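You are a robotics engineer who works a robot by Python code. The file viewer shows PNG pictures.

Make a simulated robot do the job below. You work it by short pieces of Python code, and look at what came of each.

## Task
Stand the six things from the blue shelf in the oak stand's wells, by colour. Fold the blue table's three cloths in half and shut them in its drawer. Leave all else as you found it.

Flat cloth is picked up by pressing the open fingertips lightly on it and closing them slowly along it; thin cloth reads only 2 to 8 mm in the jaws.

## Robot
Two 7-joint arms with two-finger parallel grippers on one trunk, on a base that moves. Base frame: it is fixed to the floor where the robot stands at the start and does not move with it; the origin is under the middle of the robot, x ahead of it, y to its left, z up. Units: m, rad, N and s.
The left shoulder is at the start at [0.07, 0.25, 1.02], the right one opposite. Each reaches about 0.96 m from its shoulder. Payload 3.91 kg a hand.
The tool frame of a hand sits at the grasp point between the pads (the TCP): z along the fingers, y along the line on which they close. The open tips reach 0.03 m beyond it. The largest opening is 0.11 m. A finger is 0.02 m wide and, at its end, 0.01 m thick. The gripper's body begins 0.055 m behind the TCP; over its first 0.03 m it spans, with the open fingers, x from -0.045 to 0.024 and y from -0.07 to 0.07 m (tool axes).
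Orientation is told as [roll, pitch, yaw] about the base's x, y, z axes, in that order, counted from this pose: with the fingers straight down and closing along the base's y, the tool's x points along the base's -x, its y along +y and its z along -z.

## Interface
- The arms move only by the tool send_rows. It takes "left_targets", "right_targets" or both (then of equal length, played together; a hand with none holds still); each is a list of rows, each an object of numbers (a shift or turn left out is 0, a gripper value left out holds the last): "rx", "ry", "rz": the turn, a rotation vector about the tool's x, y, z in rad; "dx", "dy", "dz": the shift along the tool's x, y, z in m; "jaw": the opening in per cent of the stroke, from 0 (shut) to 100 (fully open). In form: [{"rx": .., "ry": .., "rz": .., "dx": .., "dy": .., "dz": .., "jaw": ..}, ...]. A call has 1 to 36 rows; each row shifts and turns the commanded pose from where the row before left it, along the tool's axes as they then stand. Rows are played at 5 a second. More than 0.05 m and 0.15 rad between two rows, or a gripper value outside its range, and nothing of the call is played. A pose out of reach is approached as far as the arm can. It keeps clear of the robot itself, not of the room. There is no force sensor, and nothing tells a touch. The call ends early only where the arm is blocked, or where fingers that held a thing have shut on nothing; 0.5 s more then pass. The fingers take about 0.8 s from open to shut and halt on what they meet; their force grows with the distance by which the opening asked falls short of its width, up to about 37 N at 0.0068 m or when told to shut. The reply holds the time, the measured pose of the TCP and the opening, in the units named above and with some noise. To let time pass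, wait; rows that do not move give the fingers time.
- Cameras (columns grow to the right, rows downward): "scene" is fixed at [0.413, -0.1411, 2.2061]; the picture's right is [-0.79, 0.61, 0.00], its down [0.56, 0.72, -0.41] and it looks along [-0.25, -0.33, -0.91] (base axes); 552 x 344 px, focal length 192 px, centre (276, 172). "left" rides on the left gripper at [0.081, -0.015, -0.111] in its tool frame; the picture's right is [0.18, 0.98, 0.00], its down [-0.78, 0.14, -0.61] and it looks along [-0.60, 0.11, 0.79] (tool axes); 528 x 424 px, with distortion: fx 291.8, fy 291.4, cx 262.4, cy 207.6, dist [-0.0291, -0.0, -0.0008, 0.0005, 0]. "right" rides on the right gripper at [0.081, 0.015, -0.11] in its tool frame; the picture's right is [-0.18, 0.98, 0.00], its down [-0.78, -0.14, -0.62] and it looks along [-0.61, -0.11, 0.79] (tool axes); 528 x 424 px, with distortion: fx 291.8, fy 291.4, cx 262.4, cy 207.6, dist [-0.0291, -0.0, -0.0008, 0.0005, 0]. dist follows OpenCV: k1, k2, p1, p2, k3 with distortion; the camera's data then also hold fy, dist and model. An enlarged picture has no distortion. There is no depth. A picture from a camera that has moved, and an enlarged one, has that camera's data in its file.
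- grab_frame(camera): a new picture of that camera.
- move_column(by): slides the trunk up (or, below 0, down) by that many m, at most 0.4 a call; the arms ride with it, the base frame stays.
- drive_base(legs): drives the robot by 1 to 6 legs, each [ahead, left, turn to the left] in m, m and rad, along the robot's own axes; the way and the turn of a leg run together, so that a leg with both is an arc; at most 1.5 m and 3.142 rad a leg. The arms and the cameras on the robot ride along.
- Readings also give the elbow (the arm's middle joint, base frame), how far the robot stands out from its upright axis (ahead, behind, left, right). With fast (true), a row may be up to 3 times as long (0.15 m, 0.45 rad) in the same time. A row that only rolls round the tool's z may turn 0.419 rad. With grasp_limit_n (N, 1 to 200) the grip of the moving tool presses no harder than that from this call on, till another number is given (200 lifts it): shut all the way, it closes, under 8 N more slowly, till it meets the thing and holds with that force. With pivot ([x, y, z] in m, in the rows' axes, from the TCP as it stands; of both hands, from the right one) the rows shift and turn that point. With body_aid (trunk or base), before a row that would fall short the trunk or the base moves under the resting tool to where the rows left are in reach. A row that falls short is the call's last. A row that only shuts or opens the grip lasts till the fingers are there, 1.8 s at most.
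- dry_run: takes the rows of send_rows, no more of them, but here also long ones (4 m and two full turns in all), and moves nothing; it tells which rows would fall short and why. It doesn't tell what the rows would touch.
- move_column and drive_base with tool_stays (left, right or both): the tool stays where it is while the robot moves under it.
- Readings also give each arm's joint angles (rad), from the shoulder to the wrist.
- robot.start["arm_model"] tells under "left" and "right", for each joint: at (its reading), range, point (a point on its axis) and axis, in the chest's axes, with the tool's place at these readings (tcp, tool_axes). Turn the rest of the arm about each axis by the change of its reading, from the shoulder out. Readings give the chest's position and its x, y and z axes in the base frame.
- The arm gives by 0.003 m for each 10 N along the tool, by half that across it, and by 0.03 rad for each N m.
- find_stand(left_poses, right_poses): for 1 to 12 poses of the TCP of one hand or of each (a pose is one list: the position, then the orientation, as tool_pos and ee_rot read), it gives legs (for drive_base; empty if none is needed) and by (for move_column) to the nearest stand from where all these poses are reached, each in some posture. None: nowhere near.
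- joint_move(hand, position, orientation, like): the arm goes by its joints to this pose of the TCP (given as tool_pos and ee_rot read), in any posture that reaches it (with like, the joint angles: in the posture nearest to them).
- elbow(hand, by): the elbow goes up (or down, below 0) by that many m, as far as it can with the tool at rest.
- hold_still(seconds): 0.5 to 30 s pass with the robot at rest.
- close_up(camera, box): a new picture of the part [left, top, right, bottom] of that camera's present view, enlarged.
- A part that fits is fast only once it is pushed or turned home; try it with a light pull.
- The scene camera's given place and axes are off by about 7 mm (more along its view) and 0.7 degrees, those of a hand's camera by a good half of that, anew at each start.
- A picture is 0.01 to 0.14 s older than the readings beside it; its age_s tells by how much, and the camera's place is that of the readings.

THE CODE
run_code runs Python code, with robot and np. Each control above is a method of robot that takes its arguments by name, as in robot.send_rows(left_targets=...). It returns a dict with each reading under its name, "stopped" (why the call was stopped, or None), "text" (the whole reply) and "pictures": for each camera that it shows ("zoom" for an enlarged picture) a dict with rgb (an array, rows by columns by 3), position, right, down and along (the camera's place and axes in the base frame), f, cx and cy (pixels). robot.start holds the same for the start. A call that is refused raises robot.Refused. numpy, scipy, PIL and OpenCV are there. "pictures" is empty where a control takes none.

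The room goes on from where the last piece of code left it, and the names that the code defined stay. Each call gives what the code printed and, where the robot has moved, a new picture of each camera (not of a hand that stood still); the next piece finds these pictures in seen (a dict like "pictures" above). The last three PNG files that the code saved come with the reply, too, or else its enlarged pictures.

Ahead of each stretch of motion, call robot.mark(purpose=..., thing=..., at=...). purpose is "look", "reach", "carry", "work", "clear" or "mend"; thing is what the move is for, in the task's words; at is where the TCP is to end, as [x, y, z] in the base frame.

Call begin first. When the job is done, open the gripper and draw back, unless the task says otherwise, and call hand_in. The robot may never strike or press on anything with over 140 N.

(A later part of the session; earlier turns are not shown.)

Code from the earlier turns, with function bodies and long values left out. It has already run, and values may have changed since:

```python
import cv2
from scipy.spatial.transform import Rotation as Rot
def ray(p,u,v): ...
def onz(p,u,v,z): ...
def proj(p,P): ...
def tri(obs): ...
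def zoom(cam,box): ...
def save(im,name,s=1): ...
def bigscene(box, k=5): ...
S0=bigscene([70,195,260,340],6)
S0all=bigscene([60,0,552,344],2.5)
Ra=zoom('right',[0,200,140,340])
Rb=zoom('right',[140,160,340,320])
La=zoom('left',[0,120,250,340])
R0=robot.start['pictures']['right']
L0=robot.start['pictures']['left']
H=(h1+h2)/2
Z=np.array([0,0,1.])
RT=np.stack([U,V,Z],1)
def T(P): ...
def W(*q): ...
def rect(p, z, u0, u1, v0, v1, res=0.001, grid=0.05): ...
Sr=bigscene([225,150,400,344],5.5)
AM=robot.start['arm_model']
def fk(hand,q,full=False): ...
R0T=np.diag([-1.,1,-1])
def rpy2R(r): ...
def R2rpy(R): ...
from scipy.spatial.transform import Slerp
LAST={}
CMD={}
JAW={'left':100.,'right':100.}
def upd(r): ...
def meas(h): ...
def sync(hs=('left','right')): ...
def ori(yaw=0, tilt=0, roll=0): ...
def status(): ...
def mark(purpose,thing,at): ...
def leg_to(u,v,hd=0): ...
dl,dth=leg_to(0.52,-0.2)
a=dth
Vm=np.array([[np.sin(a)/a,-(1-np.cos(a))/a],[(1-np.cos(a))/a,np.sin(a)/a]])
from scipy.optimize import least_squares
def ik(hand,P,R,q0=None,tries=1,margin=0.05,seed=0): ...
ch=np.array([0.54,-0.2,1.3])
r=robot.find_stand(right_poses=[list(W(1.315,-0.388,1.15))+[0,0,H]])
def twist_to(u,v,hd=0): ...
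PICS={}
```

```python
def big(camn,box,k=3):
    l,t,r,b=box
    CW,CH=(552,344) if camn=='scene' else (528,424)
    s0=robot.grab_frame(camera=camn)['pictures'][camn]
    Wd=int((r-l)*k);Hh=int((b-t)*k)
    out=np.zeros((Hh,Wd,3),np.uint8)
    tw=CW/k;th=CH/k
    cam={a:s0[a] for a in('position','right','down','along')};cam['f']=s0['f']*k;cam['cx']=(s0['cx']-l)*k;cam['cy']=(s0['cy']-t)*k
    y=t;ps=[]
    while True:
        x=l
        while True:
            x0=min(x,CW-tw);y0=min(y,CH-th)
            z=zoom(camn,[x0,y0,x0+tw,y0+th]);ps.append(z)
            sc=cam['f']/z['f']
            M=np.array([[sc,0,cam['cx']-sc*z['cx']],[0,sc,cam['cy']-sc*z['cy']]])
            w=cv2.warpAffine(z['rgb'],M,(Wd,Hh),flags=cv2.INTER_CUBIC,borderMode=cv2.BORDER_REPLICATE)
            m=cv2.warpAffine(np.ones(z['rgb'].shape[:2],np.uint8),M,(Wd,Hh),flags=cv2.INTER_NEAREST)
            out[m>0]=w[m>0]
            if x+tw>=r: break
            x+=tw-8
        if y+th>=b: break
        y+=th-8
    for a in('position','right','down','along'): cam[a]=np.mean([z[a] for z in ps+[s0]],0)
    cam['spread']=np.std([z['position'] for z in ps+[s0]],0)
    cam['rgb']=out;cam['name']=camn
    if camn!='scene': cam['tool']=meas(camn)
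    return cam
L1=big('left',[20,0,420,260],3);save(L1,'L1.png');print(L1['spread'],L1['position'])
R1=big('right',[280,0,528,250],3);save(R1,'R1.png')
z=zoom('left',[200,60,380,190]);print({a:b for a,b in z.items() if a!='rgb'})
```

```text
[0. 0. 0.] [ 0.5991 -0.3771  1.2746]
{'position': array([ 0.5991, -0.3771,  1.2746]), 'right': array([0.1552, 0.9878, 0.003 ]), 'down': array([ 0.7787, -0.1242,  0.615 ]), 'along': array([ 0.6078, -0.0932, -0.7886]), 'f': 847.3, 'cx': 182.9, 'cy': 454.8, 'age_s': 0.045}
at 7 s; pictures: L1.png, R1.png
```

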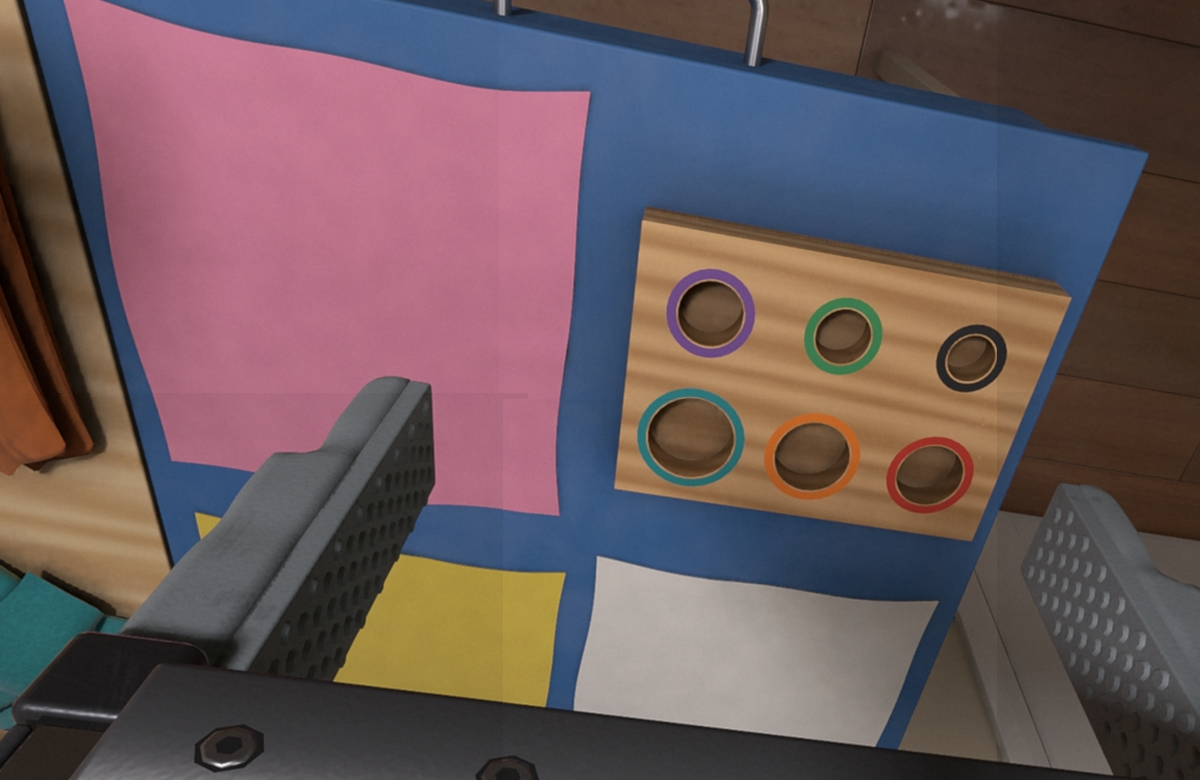

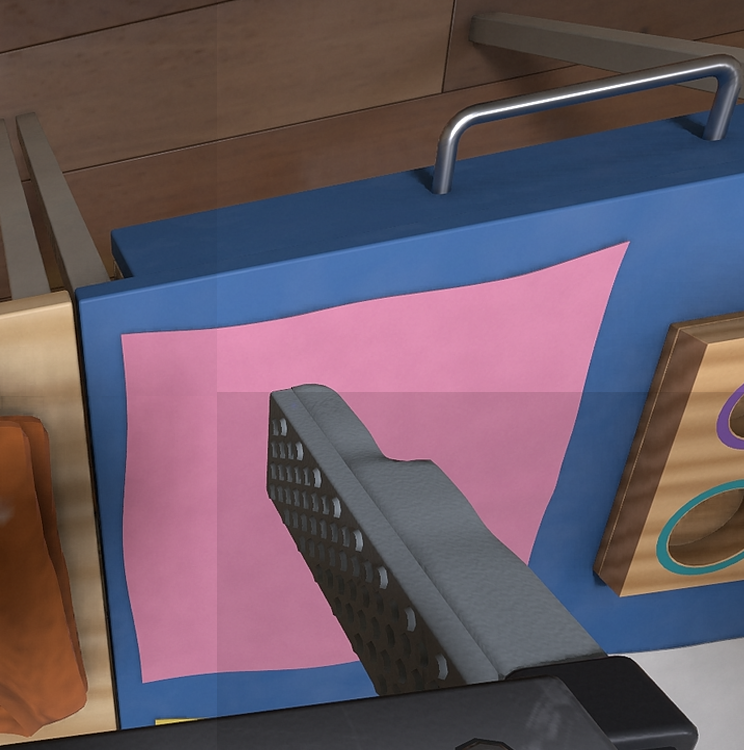

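```python
def tt(n,obs):
    X,e=tri(obs);print(n,T(X),e);return T(X)
tt('pink FL',[(S0,900,292),(L1,590,92),(R1,629,241)])
tt('pink FR',[(S0,862,92),(R1,122,335)])
tt('pink BR',[(S0,658,152),(L1,172,460),(R1,143,683)])
tt('pink BL',[(S0,682,361),(L1,559,515)])
tt('yel FR',[(S0,626,167),(L1,195,513),(R1,155,719)])
tt('stand FR top',[(S0,857,335),(L1,642,220),(R1,707,344)])
tt('stand FR bot',[(L1,646,208),(R1,671,323)])
tt('stand BR top',[(S0,715,381),(L1,615,488),(R1,622,596)])
tt('stand BL top',[(S0,745,617),(L1,972,540)])
tt('teal',[(S0,758,408),(L1,691,437)])
tt('handle L root',[(S0,944,359),(L1,752,64),(R1,714,138)])
tt('handle R root',[(S0,921,243),(L1,503,12),(R1,440,191)])
tt('handle R corner',[(S0,947,239),(R1,455,120)])
tt('handle L corner',[(S0,969,349),(R1,732,66)])
tt('table FL',[(S0,973,556),(L1,1147,153)])
tt('table FR',[(S0,877,71),(R1,78,302)])
```

```text
pink FL [ 0.7646 -0.2091  0.7626] [0.0164, 0.0023, 0.0145]
pink FR [ 0.7701 -0.4576  0.7528] [0.0133, 0.0133]
pink BR [ 1.0265 -0.4609  0.7488] [0.0131, 0.0039, 0.0145]
pink BL [ 1.0671 -0.2223  0.6793] [0.0053, 0.0053]
yel FR [ 1.067  -0.4541  0.7469] [0.0135, 0.004, 0.0156]
stand FR top [ 0.814  -0.1742  0.787 ] [0.0167, 0.0028, 0.0145]
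stand FR bot [ 0.8055 -0.1735  0.7572] [0.0069, 0.0069]
stand BR top [ 0.9753 -0.1719  0.784 ] [0.0173, 0.0022, 0.0157]
stand BL top [0.9809 0.0614 0.7838] [0.0116, 0.0116]
teal [ 0.957  -0.1345  0.7442] [0.0094, 0.0094]
handle L root [ 0.745  -0.129   0.6894] [0.0179, 0.0028, 0.0151]
handle R root [ 0.746  -0.2687  0.6884] [0.0165, 0.0022, 0.0144]
handle R corner [ 0.7144 -0.2648  0.6856] [0.0166, 0.0166]
handle L corner [ 0.7142 -0.131   0.689 ] [0.0177, 0.0177]
table FL [0.7442 0.0739 0.783 ] [0.0103, 0.0103]
table FR [ 0.7473 -0.4789  0.7542] [0.0124, 0.0124]
at 7 s; pictures: none, as the robot has not moved
```

```python
S0['name']='scene';S0all['name']='scene';Sr['name']='scene'
for p in (Ra,Rb,R0): p['name']='right'
for p in (La,L0): p['name']='left'
CORR={'scene':np.zeros(6),'left':np.zeros(6),'right':np.zeros(6)}
def cc(p,corr=None,pose=None):
    # camera with corrections (in the camera's own axes); pose: per-view error in base axes
    c=(CORR if corr is None else corr)[p['name']]
    M=np.stack([p['right'],p['down'],p['along']],1)
    u_,_,vt=np.linalg.svd(M);M=u_@vt
    q=dict(p);q['position']=np.array(p['position'])+M@c[:3]
    M=M@Rot.from_rotvec(c[3:]).as_matrix()
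    if pose is not None:
        q['position']=q['position']+pose[:3];M=Rot.from_rotvec(pose[3:]).as_matrix()@M
    q['right'],q['down'],q['along']=M.T
    return q
OBS={
'pinkFL':('table',[(S0,900,292),(L1,590,92),(R1,629,241)]),
'pinkFR':('table',[(S0,862,92),(R1,122,335)]),
'pinkBR':('table',[(S0,658,152),(L1,172,460),(R1,143,683)]),
'pinkBL':('table',[(S0,682,361),(L1,559,515)]),
'yelFR':('table',[(S0,626,167),(L1,195,513),(R1,155,719)]),
'yelFL':('table',[(S0,640,382),(L1,565,573)]),
'whFR':('table',[(S0,659,396),(L1,597,556)]),
'whFL':('table',[(S0,688,644),(L1,938,601)]),
'stFR':('stand',[(S0,857,335),(L1,642,220),(R1,707,344)]),
'stBR':('stand',[(S0,715,381),(L1,615,488),(R1,622,596)]),
'stBL':('stand',[(S0,745,617),(L1,972,540)]),
'stFL':('stand',[(S0,897,563),(L1,1070,298)]),
'hL':('handle',[(S0,944,359),(L1,752,64),(R1,714,138)]),
'hR':('handle',[(S0,921,243),(L1,503,12),(R1,440,191)]),
'hRc':('handle',[(S0,947,239),(R1,455,120),(Rb,378/1.5,352/1.5)]),
'hLc':('handle',[(S0,969,349),(R1,732,66)]),
'tFL':('table',[(S0,973,556),(L1,1147,153)]),
'tFR':('table',[(S0,877,71),(R1,78,302),(Ra,262/1.5,415/1.5)]),
}
def BA(OBS,verbose=True,sp=0.002,sr=0.003):
    names=list(OBS);planes=sorted({OBS[n][0] for n in names if OBS[n][0]})
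    key=lambda p:(p['name'],tuple(np.round(p['position'],3)))
    views=sorted({key(o[0]) for n in names for o in OBS[n][1] if o[0]['name']!='scene'})
    X0=np.array([tri([(cc(p),u,v) for p,u,v in OBS[n][1]])[0] for n in names])
    z0=[np.median([X0[i,2] for i,n in enumerate(names) if OBS[n][0]==pl]) for pl in planes]
    cams=['scene','left','right']
    x0=np.r_[np.concatenate([CORR[c] for c in cams]),np.zeros(6*len(views)),z0,X0.ravel()]
    def un(x):
        corr={c:x[6*i:6*i+6] for i,c in enumerate(cams)};k=18
        vs={v:x[k+6*i:k+6*i+6] for i,v in enumerate(views)};k+=6*len(views)
        zs=dict(zip(planes,x[k:k+len(planes)]));k+=len(planes)
        return corr,vs,zs,x[k:].reshape(-1,3)
    def f(x,det=False):
        corr,vs,zs,X=un(x);r=[];cache={};D={}
        for i,n in enumerate(names):
            for p,u,v in OBS[n][1]:
                if id(p) not in cache: cache[id(p)]=cc(p,corr,vs.get(key(p)))
                e=proj(cache[id(p)],X[i])[0]-[u,v];r+=list(e/1.5);D.setdefault(n,[]).append(round(float(np.linalg.norm(e)),1))
            if OBS[n][0]: r.append((X[i,2]-zs[OBS[n][0]])/0.001)
        if 'floor' in zs: r.append(zs['floor']/0.001)
        r+=list(corr['scene']/np.array([.005,.005,.01,.009,.009,.009]))
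        for c in('left','right'): r+=list(corr[c]/np.array([.003,.003,.004,.005,.005,.005]))
        for v in views: r+=list(vs[v]/np.array([sp]*3+[sr]*3))
        return D if det else np.array(r)
    s=least_squares(f,x0,x_scale=0.01,loss='soft_l1',f_scale=2.0)
    corr,vs,zs,X=un(s.x);D=f(s.x,True)
    if verbose:
        for c in cams: print(c,corr[c])
        for v in views: print(v[0],T(v[1]).round(2),vs[v])
        print({k:round(float(z),4) for k,z in zs.items()})
        for i,n in enumerate(names): print(n,T(X[i]),D[n])
    return corr,vs,zs,{n:T(X[i]) for i,n in enumerate(names)}
corr,vs,zs,PT=BA(OBS)
```

```text
scene [ 0.0018 -0.0004  0.001   0.0057  0.0059 -0.0165]
left [ 0.0004 -0.0013  0.0025 -0.0003 -0.0012  0.0016]
right [ 0.0013  0.002  -0.0015 -0.0094 -0.0064  0.0021]
left [ 0.69 -0.15  1.27] [-0.      0.0002 -0.0008 -0.     -0.0001 -0.0007]
right [ 0.43 -0.28  0.95] [-0.0021  0.0008  0.0015 -0.0009  0.0003 -0.0002]
right [ 0.58 -0.52  1.22] [ 0.0026 -0.0011 -0.0006 -0.0015 -0.0024 -0.0016]
{'handle': 0.683, 'stand': 0.7862, 'table': 0.7571}
pinkFL [ 0.7628 -0.2088  0.758 ] [0.1, 1.5, 1.3]
pinkFR [ 0.7655 -0.4577  0.7572] [0.3, 0.1]
pinkBR [ 1.018  -0.4582  0.7572] [0.7, 0.2, 0.3]
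pinkBL [ 1.0145 -0.2089  0.7571] [0.4, 0.3]
yelFR [ 1.0567 -0.4511  0.7569] [0.3, 0.8, 0.9]
yelFL [ 1.062  -0.2014  0.7571] [0.3, 0.3]
whFR [ 1.0432 -0.1803  0.7571] [0.1, 0.1]
whFL [1.0377 0.0686 0.7571] [0.2, 0.1]
stFR [ 0.8111 -0.1748  0.7862] [1.0, 0.5, 0.3]
stBR [ 0.9699 -0.1725  0.7865] [0.8, 0.2, 0.3]
stBL [0.9666 0.0614 0.7862] [0.3, 0.2]
stFL [0.8085 0.0597 0.7861] [0.8, 0.5]
hL [ 0.7435 -0.1286  0.6829] [0.5, 1.1, 1.0]
hR [ 0.7446 -0.2687  0.6827] [0.8, 1.2, 0.8]
hRc [ 0.7103 -0.2669  0.6834] [2.4, 1.1, 1.3]
hLc [ 0.7104 -0.1308  0.6829] [1.4, 0.6]
tFL [0.7374 0.0802 0.7572] [1.0, 0.6]
tFR [ 0.7441 -0.4786  0.7563] [1.1, 0.8, 0.8]
at 7 s; pictures: none, as the robot has not moved
```

```python
CORR.update(corr)
ZT=0.756
S=cc(S0)
print([T(onz(S,*q,ZT)) for q in [(877,71),(973,556),(373,777)]])
for z in (1.07,1.08,1.09,1.10):
    print(z,[T(onz(S,*q,z))[:2] for q in [(441,90),(460,672),(83,808),(127,180)]])
save(rect(S,1.087,1.03,1.42,-0.5,0.05,0.0005),'t1.png')
```

```text
[array([ 0.7431, -0.4796,  0.756 ]), array([0.7369, 0.0797, 0.756 ]), array([1.3514, 0.0881, 0.756 ])]
1.07 [array([ 1.0884, -0.4817]), array([1.0856, 0.0191]), array([1.3668, 0.0232]), array([ 1.3734, -0.4793])]
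1.08 [array([ 1.0826, -0.4774]), array([1.0799, 0.019 ]), array([1.3586, 0.023 ]), array([ 1.3652, -0.475 ])]
1.09 [array([ 1.0769, -0.4731]), array([1.0741, 0.0188]), array([1.3503, 0.0229]), array([ 1.3569, -0.4708])]
1.1 [array([ 1.0711, -0.4688]), array([1.0684, 0.0187]), array([1.3421, 0.0227]), array([ 1.3486, -0.4665])]
at 7 s; pictures: t1.png
```

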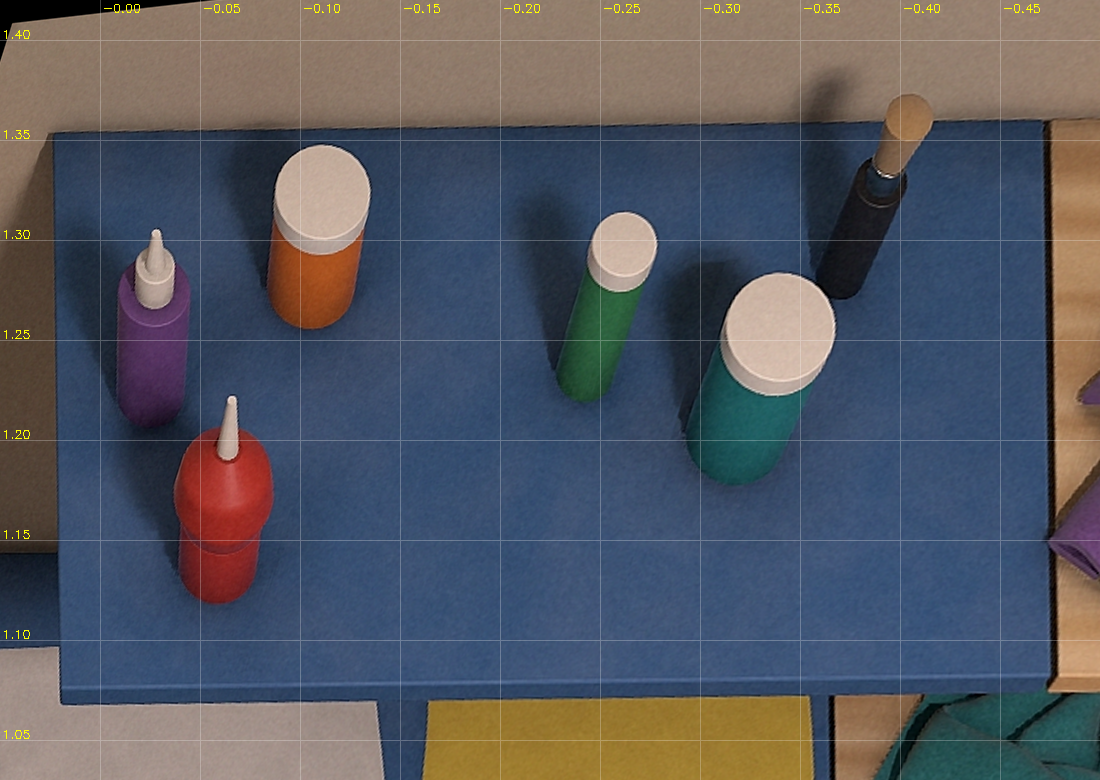

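```python
H+=0.0125
U=np.array([np.cos(H),np.sin(H),0]);V=np.array([-np.sin(H),np.cos(H),0]);RT=np.stack([U,V,Z],1)
print([T(onz(S,*q,ZT)) for q in [(877,71),(973,556),(373,777)]])
mark('reach','the six things on the blue shelf',[1.02,-0.23,1.16])
upd(robot.drive_base(legs=[twist_to(0.52,-0.205)]));sync();status()
```

```text
[array([ 0.7371, -0.4888,  0.756 ]), array([0.7379, 0.0705, 0.756 ]), array([1.3524, 0.0712, 0.756 ])]
left P [ 1.0216 -0.2323  1.1628] rpy [0.2 0.1 0.5] w 0.11 elb [0.976 0.136 1.315] q [ 1.63  0.28 -1.47  1.79  1.65 -1.68  1.52] err [0. 0. 0.]
right P [ 0.9123 -0.6242  1.1043] rpy [-0.1  0.5  0.2] w 0.11 elb [ 0.622 -0.851  1.251] q [ 0.38  1.46 -0.29  2.27  1.55 -1.7   0.73] err [0. 0. 0.]
base [ 0.517  -0.2066] -0.0029 chest z 1.2886 t 9.0 stopped None
at 9 s; pictures: scene, right, left
```

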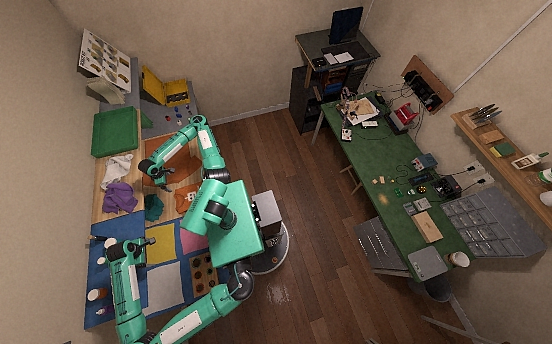

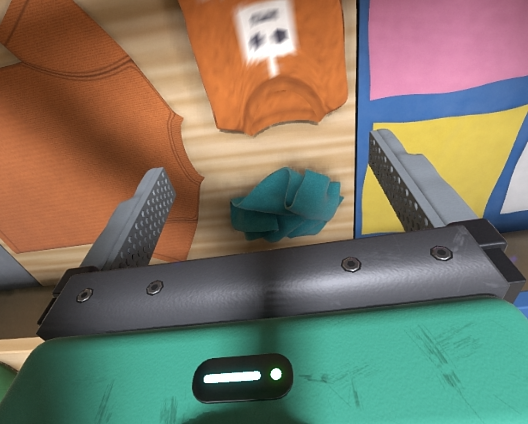

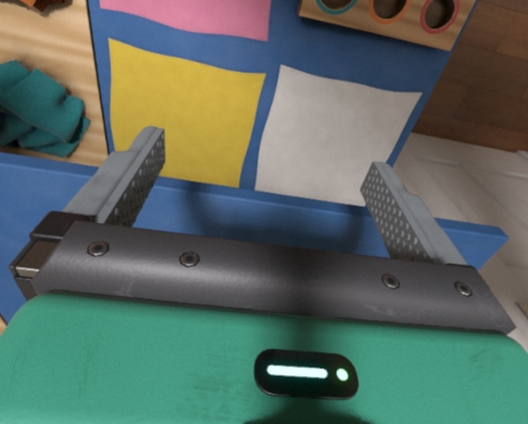

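```python
L2=big('left',[80,0,528,260],2.5);save(L2,'L2.png')
R2=big('right',[330,0,528,250],3);save(R2,'R2.png')
```

```text
at 9 s; pictures: L2.png, R2.png
```

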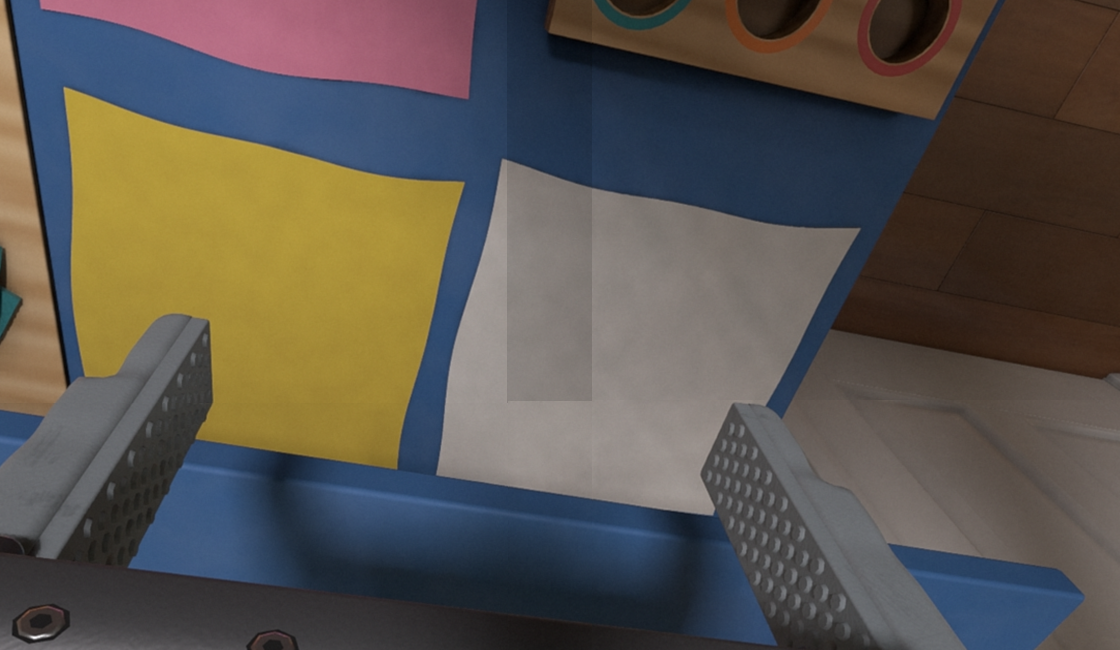

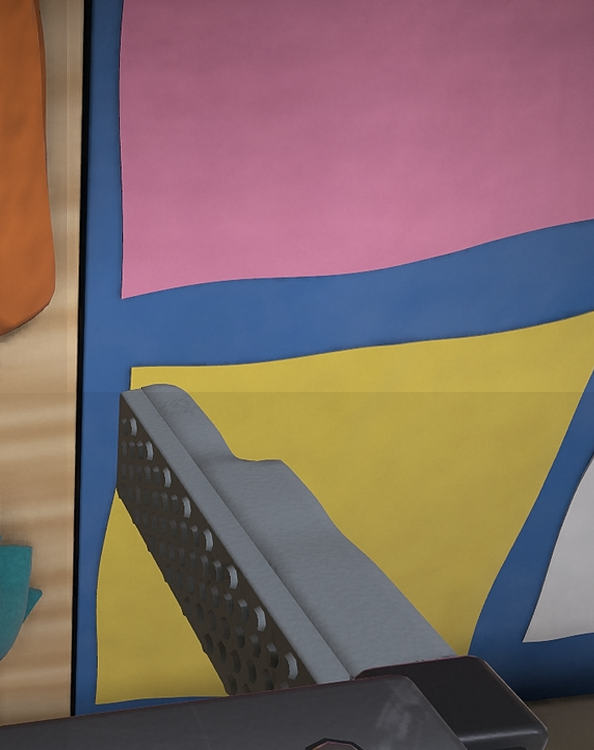

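```python
def add(n,pl,*obs):
    OBS.setdefault(n,(pl,[]));OBS[n][1].extend(obs)
add('pinkBR',None,(L2,41,9),(R2,122,298));add('pinkBL',None,(L2,469,98));add('yelFR',None,(L2,64,87),(R2,131,367))
add('yelFL',None,(L2,464,182));add('whFR',None,(L2,502,159));add('whFL',None,(L2,860,229))
add('stBR',None,(L2,550,34));add('stBL',None,(L2,934,119))
add('shFL','shelf',(S0,459,673),(L2,1083,597))
add('whBR','table',(R2,524,641),(R2,524,641)) if False else None
corr,vs,zs,PT=BA(OBS);CORR.update(corr)
for cam,pts in ((L2,[(209,320),(213,400),(735,404),(701,475)]),(R2,[(120,393),(117,490)])):
    P,R=cam['tool'];c=cc(cam)
    for (u,v) in pts:
        o,d=ray(c,u,v);o=R.T@(T(o)-P);d=R.T@T(d)
        print(cam['name'],o+d*(0.03-o[2])/d[2])
print(T(onz(cc(R2),96,704,zs['table'])),T(onz(cc(R2),524,641,zs['table'])))
```

```text
scene [ 0.001  -0.0001  0.003   0.006   0.0071 -0.0139]
left [ 0.0008 -0.0021  0.0025 -0.0005 -0.0026  0.0033]
right [ 0.0013  0.0027 -0.0024 -0.0104 -0.0078  0.0042]
left [ 0.69 -0.16  1.27] [-0.0005 -0.0008 -0.0001 -0.0011  0.0003 -0.0016]
left [ 0.94 -0.25  1.27] [ 0.0002  0.0012 -0.001   0.0011 -0.0004  0.0001]
right [ 0.43 -0.28  0.95] [-0.0027  0.0005  0.0015 -0.0012  0.0006 -0.0005]
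right [ 0.57 -0.52  1.22] [ 0.0014 -0.0009 -0.001  -0.0012 -0.001  -0.0018]
right [ 0.83 -0.61  1.22] [ 0.0015 -0.0001  0.0006  0.     -0.0019 -0.0002]
{'handle': 0.685, 'shelf': 1.0858, 'stand': 0.7876, 'table': 0.7591}
pinkFL [ 0.759  -0.2199  0.7599] [0.2, 1.2, 1.1]
pinkFR [ 0.758  -0.4681  0.7592] [0.2, 0.1]
pinkBR [ 1.0097 -0.4726  0.7592] [0.8, 0.3, 0.2, 0.9, 0.5]
pinkBL [ 1.0094 -0.2236  0.7593] [0.7, 0.4, 0.5]
yelFR [ 1.0483 -0.466   0.7589] [0.2, 1.1, 0.8, 0.4, 0.3]
yelFL [ 1.057  -0.2171  0.7592] [0.7, 0.2, 0.5]
whFR [ 1.0389 -0.1958  0.7591] [0.2, 0.2, 0.3]
whFL [1.0372 0.0526 0.7591] [0.1, 0.5, 0.4]
stFR [ 0.8078 -0.1866  0.7877] [0.8, 0.5, 0.1]
stBR [ 0.9667 -0.1867  0.7877] [1.1, 0.3, 0.6, 0.6]
stBL [0.9663 0.0466 0.7877] [0.4, 0.1, 0.1]
stFL [0.8087 0.0472 0.7875] [0.8, 0.5]
hL [ 0.7411 -0.1397  0.6849] [0.5, 1.1, 1.0]
hR [ 0.74   -0.2794  0.6847] [0.9, 1.3, 0.8]
hRc [ 0.7059 -0.277   0.6854] [2.4, 1.2, 1.3]
hLc [ 0.7079 -0.1414  0.6849] [1.3, 0.5]
tFL [0.7382 0.0686 0.7592] [1.0, 0.6]
tFR [ 0.7364 -0.4886  0.7582] [1.2, 0.8, 0.9]
shFL [1.0768 0.0029 1.0858] [0.2, 0.1]
left [ 0.0151 -0.0526  0.03  ]
left [-0.0029 -0.0523  0.03  ]
left [0.0155 0.0573 0.03  ]
left [-0.0031  0.0571  0.03  ]
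right [0.0072 0.0587 0.03  ]
right [-0.0125  0.0589  0.03  ]
[ 1.2969 -0.4797  0.7591] [ 1.288  -0.1983  0.7591]
at 9 s; pictures: none, as the robot has not moved
```

```python
FT={}
FT['l1']=zoom('left',[130,110,200,180]);FT['l2']=zoom('left',[340,145,410,215])
FT['r1']=zoom('right',[130,150,200,220]);FT['r2']=zoom('right',[345,110,415,180])
save(np.vstack([np.hstack([FT['l1']['rgb'],FT['l2']['rgb']]),np.hstack([FT['r1']['rgb'],FT['r2']['rgb']])]),'ft.png')
for k in FT:
    h='left' if k[0]=='l' else 'right';FT[k]['name']=h;FT[k]['tool']=meas(h)
for cam in (L1,L2,R1,R2):
    P,R=cam['tool'];print(R.T@(T(cam['position'])-P),R.T@T(cam['along']))
```

```text
[ 0.0819 -0.0238 -0.1108] [-0.606   0.1027  0.7888]
[ 0.08   -0.0153 -0.111 ] [-0.6046  0.1096  0.7888]
[ 0.0873  0.0074 -0.1106] [-0.6043 -0.1165  0.7882]
[ 0.081   0.0145 -0.1111] [-0.6044 -0.1093  0.7891]
at 9 s; pictures: ft.png
```

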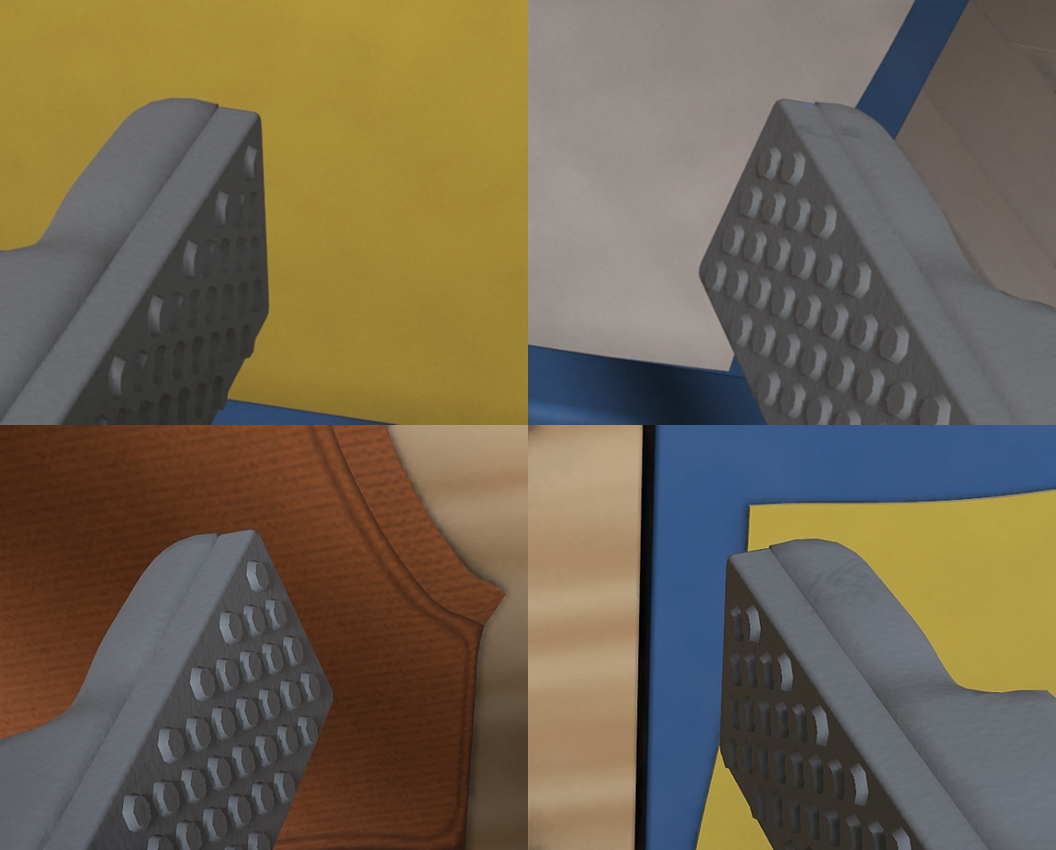

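```python
FOB=[(FT['l1'],261,112,(1,-1)),(FT['l1'],269,312,(-1,-1)),(FT['l2'],780-528,98,(1,1)),(FT['l2'],698-528,273,(-1,1)),
     (FT['r1'],254,529-424,(1,-1)),(FT['r1'],335,697-424,(-1,-1)),(FT['r2'],727-528,555-424,(1,1)),(FT['r2'],720-528,752-424,(-1,1))]
FOB=[(p,u,v,s,W(p['tool'][0]),RT@p['tool'][1]) for p,u,v,s in FOB]
def BA(OBS,verbose=True,sp=0.002,sr=0.003):
    names=list(OBS);planes=sorted({OBS[n][0] for n in names if OBS[n][0]})
    key=lambda p:(p['name'],tuple(np.round(p['position'],3)))
    views=sorted({key(o[0]) for n in names for o in OBS[n][1] if o[0]['name']!='scene'})
    X0=np.array([tri([(cc(p),u,v) for p,u,v in OBS[n][1]])[0] for n in names])
    z0=[np.median([X0[i,2] for i,n in enumerate(names) if OBS[n][0]==pl]) for pl in planes]
    cams=['scene','left','right']
    x0=np.r_[np.concatenate([CORR[c] for c in cams]),[0.0095,0.0555,0.03],np.zeros(6*len(views)),z0,X0.ravel()]
    def un(x):
        corr={c:x[6*i:6*i+6] for i,c in enumerate(cams)};k=21
        vs={v:x[k+6*i:k+6*i+6] for i,v in enumerate(views)};k+=6*len(views)
        zs=dict(zip(planes,x[k:k+len(planes)]));k+=len(planes)
        return corr,vs,zs,x[k:].reshape(-1,3)
    def f(x,det=False):
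        corr,vs,zs,X=un(x);r=[];cache={};D={}
        for i,n in enumerate(names):
            for p,u,v in OBS[n][1]:
                if id(p) not in cache: cache[id(p)]=cc(p,corr,vs.get(key(p)))
                e=proj(cache[id(p)],X[i])[0]-[u,v];r+=list(e/1.5);D.setdefault(n,[]).append(round(float(np.linalg.norm(e)),1))
            if OBS[n][0]: r.append((X[i,2]-zs[OBS[n][0]])/0.001)
        for p,u,v,s,P,R in FOB:
            e=proj(cc(p,corr),P+R@(x[18:21]*[s[0],s[1],1]))[0]-[u,v];r+=list(e/4);D.setdefault('f',[]).append(round(float(np.linalg.norm(e)),1))
        r+=list((x[18:21]-[0.0095,0.0555,0.03])/[0.001,0.0005,0.0007])
        r+=list(corr['scene']/np.array([.005,.005,.01,.009,.009,.009]))
        for c in('left','right'): r+=list(corr[c]/np.array([.003,.003,.004,.005,.005,.005]))
        for v in views: r+=list(vs[v]/np.array([sp]*3+[sr]*3))
        return D if det else np.array(r)
    s=least_squares(f,x0,x_scale=0.01,loss='soft_l1',f_scale=2.0)
    corr,vs,zs,X=un(s.x);D=f(s.x,True)
    if verbose:
        for c in cams: print(c,corr[c])
        print('finger',s.x[18:21],D['f'])
        for v in views: print(v[0],T(v[1]).round(2),T(vs[v][:3]),T(vs[v][3:]))
        print({k:round(float(z),4) for k,z in zs.items()})
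        for i,n in enumerate(names): print(n,T(X[i]),D[n])
    return corr,vs,zs,{n:T(X[i]) for i,n in enumerate(names)}
corr,vs,zs,PT=BA(OBS);CORR.update(corr)
S=cc(S0)
save(rect(S,zs['shelf'],1.03,1.42,-0.5,0.05,0.0005),'t1.png')
save(rect(S,zs['stand'],0.78,1.0,-0.22,0.08,0.0003),'t2.png')
```

```text
scene [ 0.0004 -0.0009 -0.0015  0.0051  0.008  -0.0098]
left [-0.0025  0.0026  0.0033 -0.0011 -0.0038  0.007 ]
right [-0.0003 -0.001   0.0013 -0.0155 -0.009   0.0086]
finger [0.0097 0.0556 0.03  ] [1.2, 1.4, 1.2, 1.5, 1.9, 1.4, 0.4, 1.0]
left [ 0.69 -0.16  1.27] [-0.0013 -0.0002 -0.0017] [-0.0005  0.0013 -0.0012]
left [ 0.94 -0.25  1.27] [-0.0008  0.0012 -0.0031] [ 0.0009  0.0003 -0.0002]
right [ 0.43 -0.28  0.95] [-0.0017  0.0003  0.0028] [-0.0015 -0.0007  0.0002]
right [ 0.57 -0.52  1.22] [ 0.0014 -0.0009  0.0007] [ 0.     -0.0015 -0.0023]
right [ 0.83 -0.61  1.22] [ 0.0026 -0.0002  0.0009] [ 0.0001 -0.003  -0.0008]
{'handle': 0.6816, 'shelf': 1.0851, 'stand': 0.7851, 'table': 0.7564}
pinkFL [ 0.7624 -0.2212  0.757 ] [0.1, 1.3, 1.0]
pinkFR [ 0.7598 -0.4701  0.7565] [0.5, 0.2]
pinkBR [ 1.0132 -0.4758  0.7566] [0.6, 0.4, 0.2, 1.1, 0.5]
pinkBL [ 1.0141 -0.2256  0.7566] [0.7, 0.5, 0.6]
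yelFR [ 1.052  -0.4692  0.7562] [0.1, 1.1, 0.8, 0.1, 0.3]
yelFL [ 1.062  -0.2193  0.7565] [0.7, 0.1, 0.5]
whFR [ 1.0438 -0.1978  0.7564] [0.2, 0.1, 0.2]
whFL [1.0432 0.052  0.7565] [0.1, 0.4, 0.5]
stFR [ 0.8115 -0.188   0.785 ] [1.1, 0.6, 0.5]
stBR [ 0.9712 -0.1884  0.7853] [1.1, 0.3, 0.8, 0.7]
stBL [0.9719 0.0462 0.7853] [0.5, 0.1, 0.3]
stFL [0.8134 0.0475 0.785 ] [0.7, 0.5]
hL [ 0.7448 -0.1404  0.6815] [0.5, 1.7, 1.6]
hR [ 0.7431 -0.2808  0.6815] [0.7, 1.3, 1.1]
hRc [ 0.709  -0.2783  0.6821] [2.4, 1.1, 1.4]
hLc [ 0.7119 -0.1421  0.6815] [1.0, 0.5]
tFL [0.7424 0.0693 0.7565] [1.0, 0.6]
tFR [ 0.738  -0.4906  0.7553] [1.1, 0.8, 1.0]
shFL [1.0827 0.0015 1.0851] [0.6, 0.3]
at 9 s; pictures: t1.png, t2.png
```

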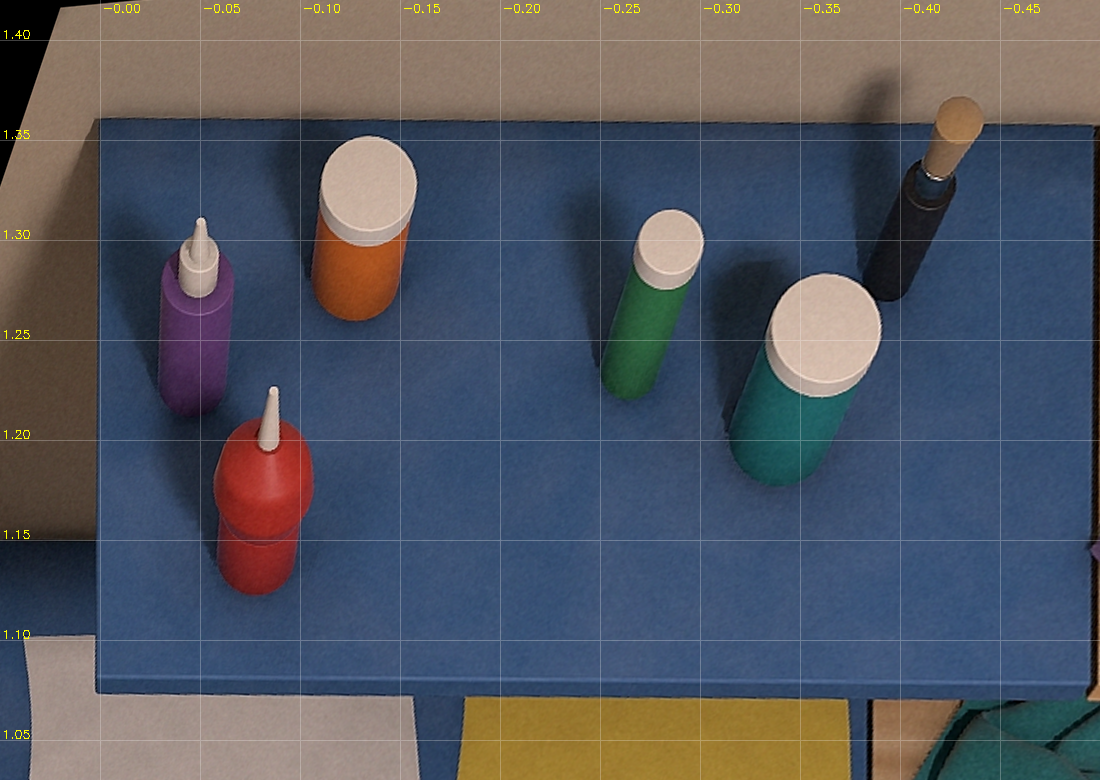

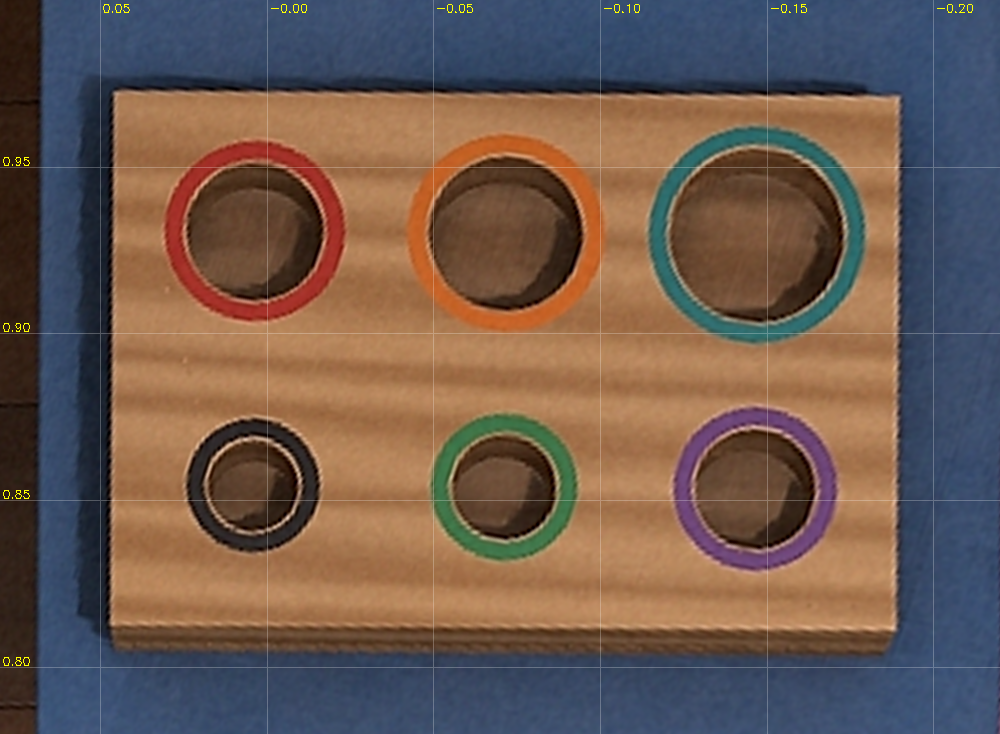

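```python
ZT=0.756;ZS=1.085;ZW=0.785
WELL={'red':(0.9308,0.0038,0.041),'orange':(0.930,-0.0715,0.046),'teal':(0.9297,-0.147,0.052),'black':(0.8545,0.004,0.026),'green':(0.854,-0.071,0.0305),'purple':(0.8535,-0.1465,0.036)}
BOT={'purple':[1.229,-0.046,0.034,0.105],'red':[1.142,-0.078,0.039,0.122],'orange':[1.282,-0.128,0.044,0.06],'green':[1.234,-0.264,0.028,0.087],'teal':[1.202,-0.339,0.049,0.076],'black':[1.281,-0.393,0.023,0.097]}
def wp(P,R=None,jaw=None,v=0.2,b=0.05): return dict(P=np.array(P,float),R=R,jaw=jaw,v=v,b=b)
def plan(h,wps,acc=0.45,n=None):
    P0,R0_=CMD[h];Ps=[P0];Rs=[R0_];Js=[JAW[h]];vs_=[];bs=[0]
    for w in wps:
        Ps.append(w['P']);Rs.append(Rs[-1] if w['R'] is None else w['R']);Js.append(Js[-1] if w['jaw'] is None else w['jaw']);vs_.append(w['v']);bs.append(w['b'])
    L=[max(np.linalg.norm(Ps[i+1]-Ps[i]),0.32*Rot.from_matrix(Rs[i].T@Rs[i+1]).magnitude(),1e-4) for i in range(len(wps))]
    cum=np.r_[0,np.cumsum(L)];s=np.linspace(0,cum[-1],max(200,int(cum[-1]/0.0005)))
    Ps=np.array(Ps);P=np.stack([np.interp(s,cum,Ps[:,k]) for k in range(3)],1)
    for i in range(1,len(wps)):
        b=min(bs[i],L[i-1]/2,L[i]/2)
        if b<=0: continue
        m=np.abs(s-cum[i])<b;t=((s[m]-cum[i]+b)/(2*b))[:,None]
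        a=Ps[i]+(Ps[i-1]-Ps[i])*b/L[i-1];c=Ps[i]+(Ps[i+1]-Ps[i])*b/L[i]
        P[m]=(1-t)**2*a+2*t*(1-t)*Ps[i]+t**2*c
    seg=np.clip(np.searchsorted(cum,s,side='right')-1,0,len(L)-1);v=np.array(vs_)[seg].astype(float);ds=s[1]-s[0]
    v[0]=v[-1]=0.012
    for i in range(1,len(s)): v[i]=min(v[i],np.sqrt(v[i-1]**2+2*acc*ds))
    for i in range(len(s)-2,-1,-1): v[i]=min(v[i],np.sqrt(v[i+1]**2+2*acc*ds))
    t=np.r_[0,np.cumsum(2*ds/(v[1:]+v[:-1]))]
    N=max(1,int(np.ceil(t[-1]/0.2)))
    if n: N=max(N,n)
    si=np.interp(np.linspace(0,t[-1],N+1)[1:],t,s)
    sl=Slerp(cum,Rot.from_matrix(np.array(Rs)))
    return [(np.array([np.interp(x,s,P[:,k]) for k in range(3)]),sl(min(x,cum[-1])).as_matrix(),float(np.interp(x,cum,Js))) for x in si]
def torows(h,tr):
    P,R=CMD[h];rows=[];j0=JAW[h]
    for p,q,j in tr:
        d=R.T@(p-P);r=Rot.from_matrix(R.T@q).as_rotvec()
        row=dict(dx=float(d[0]),dy=float(d[1]),dz=float(d[2]),rx=float(r[0]),ry=float(r[1]),rz=float(r[2]))
        if j is not None and abs(j-j0)>1e-6: row['jaw']=float(np.clip(j,0,100));j0=j
        rows.append(row);P,R=p,q
    return rows
def play(trs,dry=False,**kw):
    N=max(len(t) for t in trs.values())
    for h in trs:
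        trs[h]=list(trs[h])+[trs[h][-1]]*(N-len(trs[h]))
    if dry:
        st=int(np.ceil(N/36));idx=sorted(set(list(range(st-1,N,st))+[N-1]))[-36:]
        r=robot.dry_run(**{h+'_targets':torows(h,[trs[h][i] for i in idx]) for h in trs});print(N,'rows; dry:',r['text']);return r
    for k in range(0,N,36):
        part={h:trs[h][k:k+36] for h in trs}
        r=upd(robot.send_rows(**{h+'_targets':torows(h,part[h]) for h in part},**kw))
        for h in part:
            CMD[h]=part[h][-1][:2]
            if part[h][-1][2] is not None: JAW[h]=part[h][-1][2]
        if r['stopped']:
            print('STOPPED',r['text']);sync(list(part));return r
    return r
def go(left=None,right=None,dry=False,same=True,acc=0.45,**kw):
    ws={h:w for h,w in(('left',left),('right',right)) if w}
    trs={h:plan(h,w,acc) for h,w in ws.items()}
    if same and len(trs)==2:
        N=max(len(t) for t in trs.values());trs={h:plan(h,w,acc,N) for h,w in ws.items()}
    return play(trs,dry,**kw)
def grip(left=None,right=None,**kw):
    a={}
    for h,j in(('left',left),('right',right)):
        if j is not None: a[h+'_targets']=[{'jaw':float(j)}];JAW[h]=float(j)
    return upd(robot.send_rows(**a,**kw))
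D=ori()
lw=[wp((1.07,-0.18,1.25)),wp((1.25,-0.128,1.25),D,70)]
rw=[wp((1.0,-0.5,1.22)),wp((1.18,-0.345,1.245),D,74)]
go(lw,rw,dry=True)
```

```text
13 rows; dry: every row is in reach
at 9 s; pictures: scene
```

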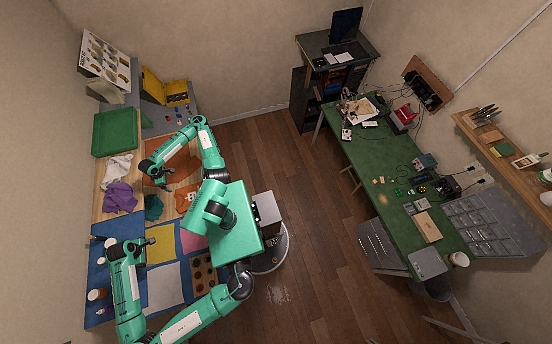

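```python
mark('reach','orange and teal things on the blue shelf',[1.25,-0.128,1.25])
go(lw,rw);status()
L3=big('left',[60,0,480,260],2.5);save(L3,'L3.png')
R3=big('right',[60,0,480,260],2.5);save(R3,'R3.png')
```

```text
left P [ 1.2476 -0.1261  1.2518] rpy [-0.   0.1  0. ] w 0.0781 elb [0.973 0.118 1.368] q [ 1.77  0.23 -1.5   1.01  1.67 -1.77  0.79] err [-0.0024  0.0019  0.0018]
right P [ 1.1773 -0.3429  1.2466] rpy [-0.1 -0.2 -0.1] w 0.0829 elb [ 0.944 -0.623  1.355] q [ 1.75  0.48 -1.45  1.41  1.69 -1.79  0.95] err [-0.0027  0.0021  0.0016]
base [ 0.5169 -0.2066] -0.0029 chest z 1.2883 t 12.7 stopped None
at 13 s; pictures: scene, right, left, L3.png, R3.png
```

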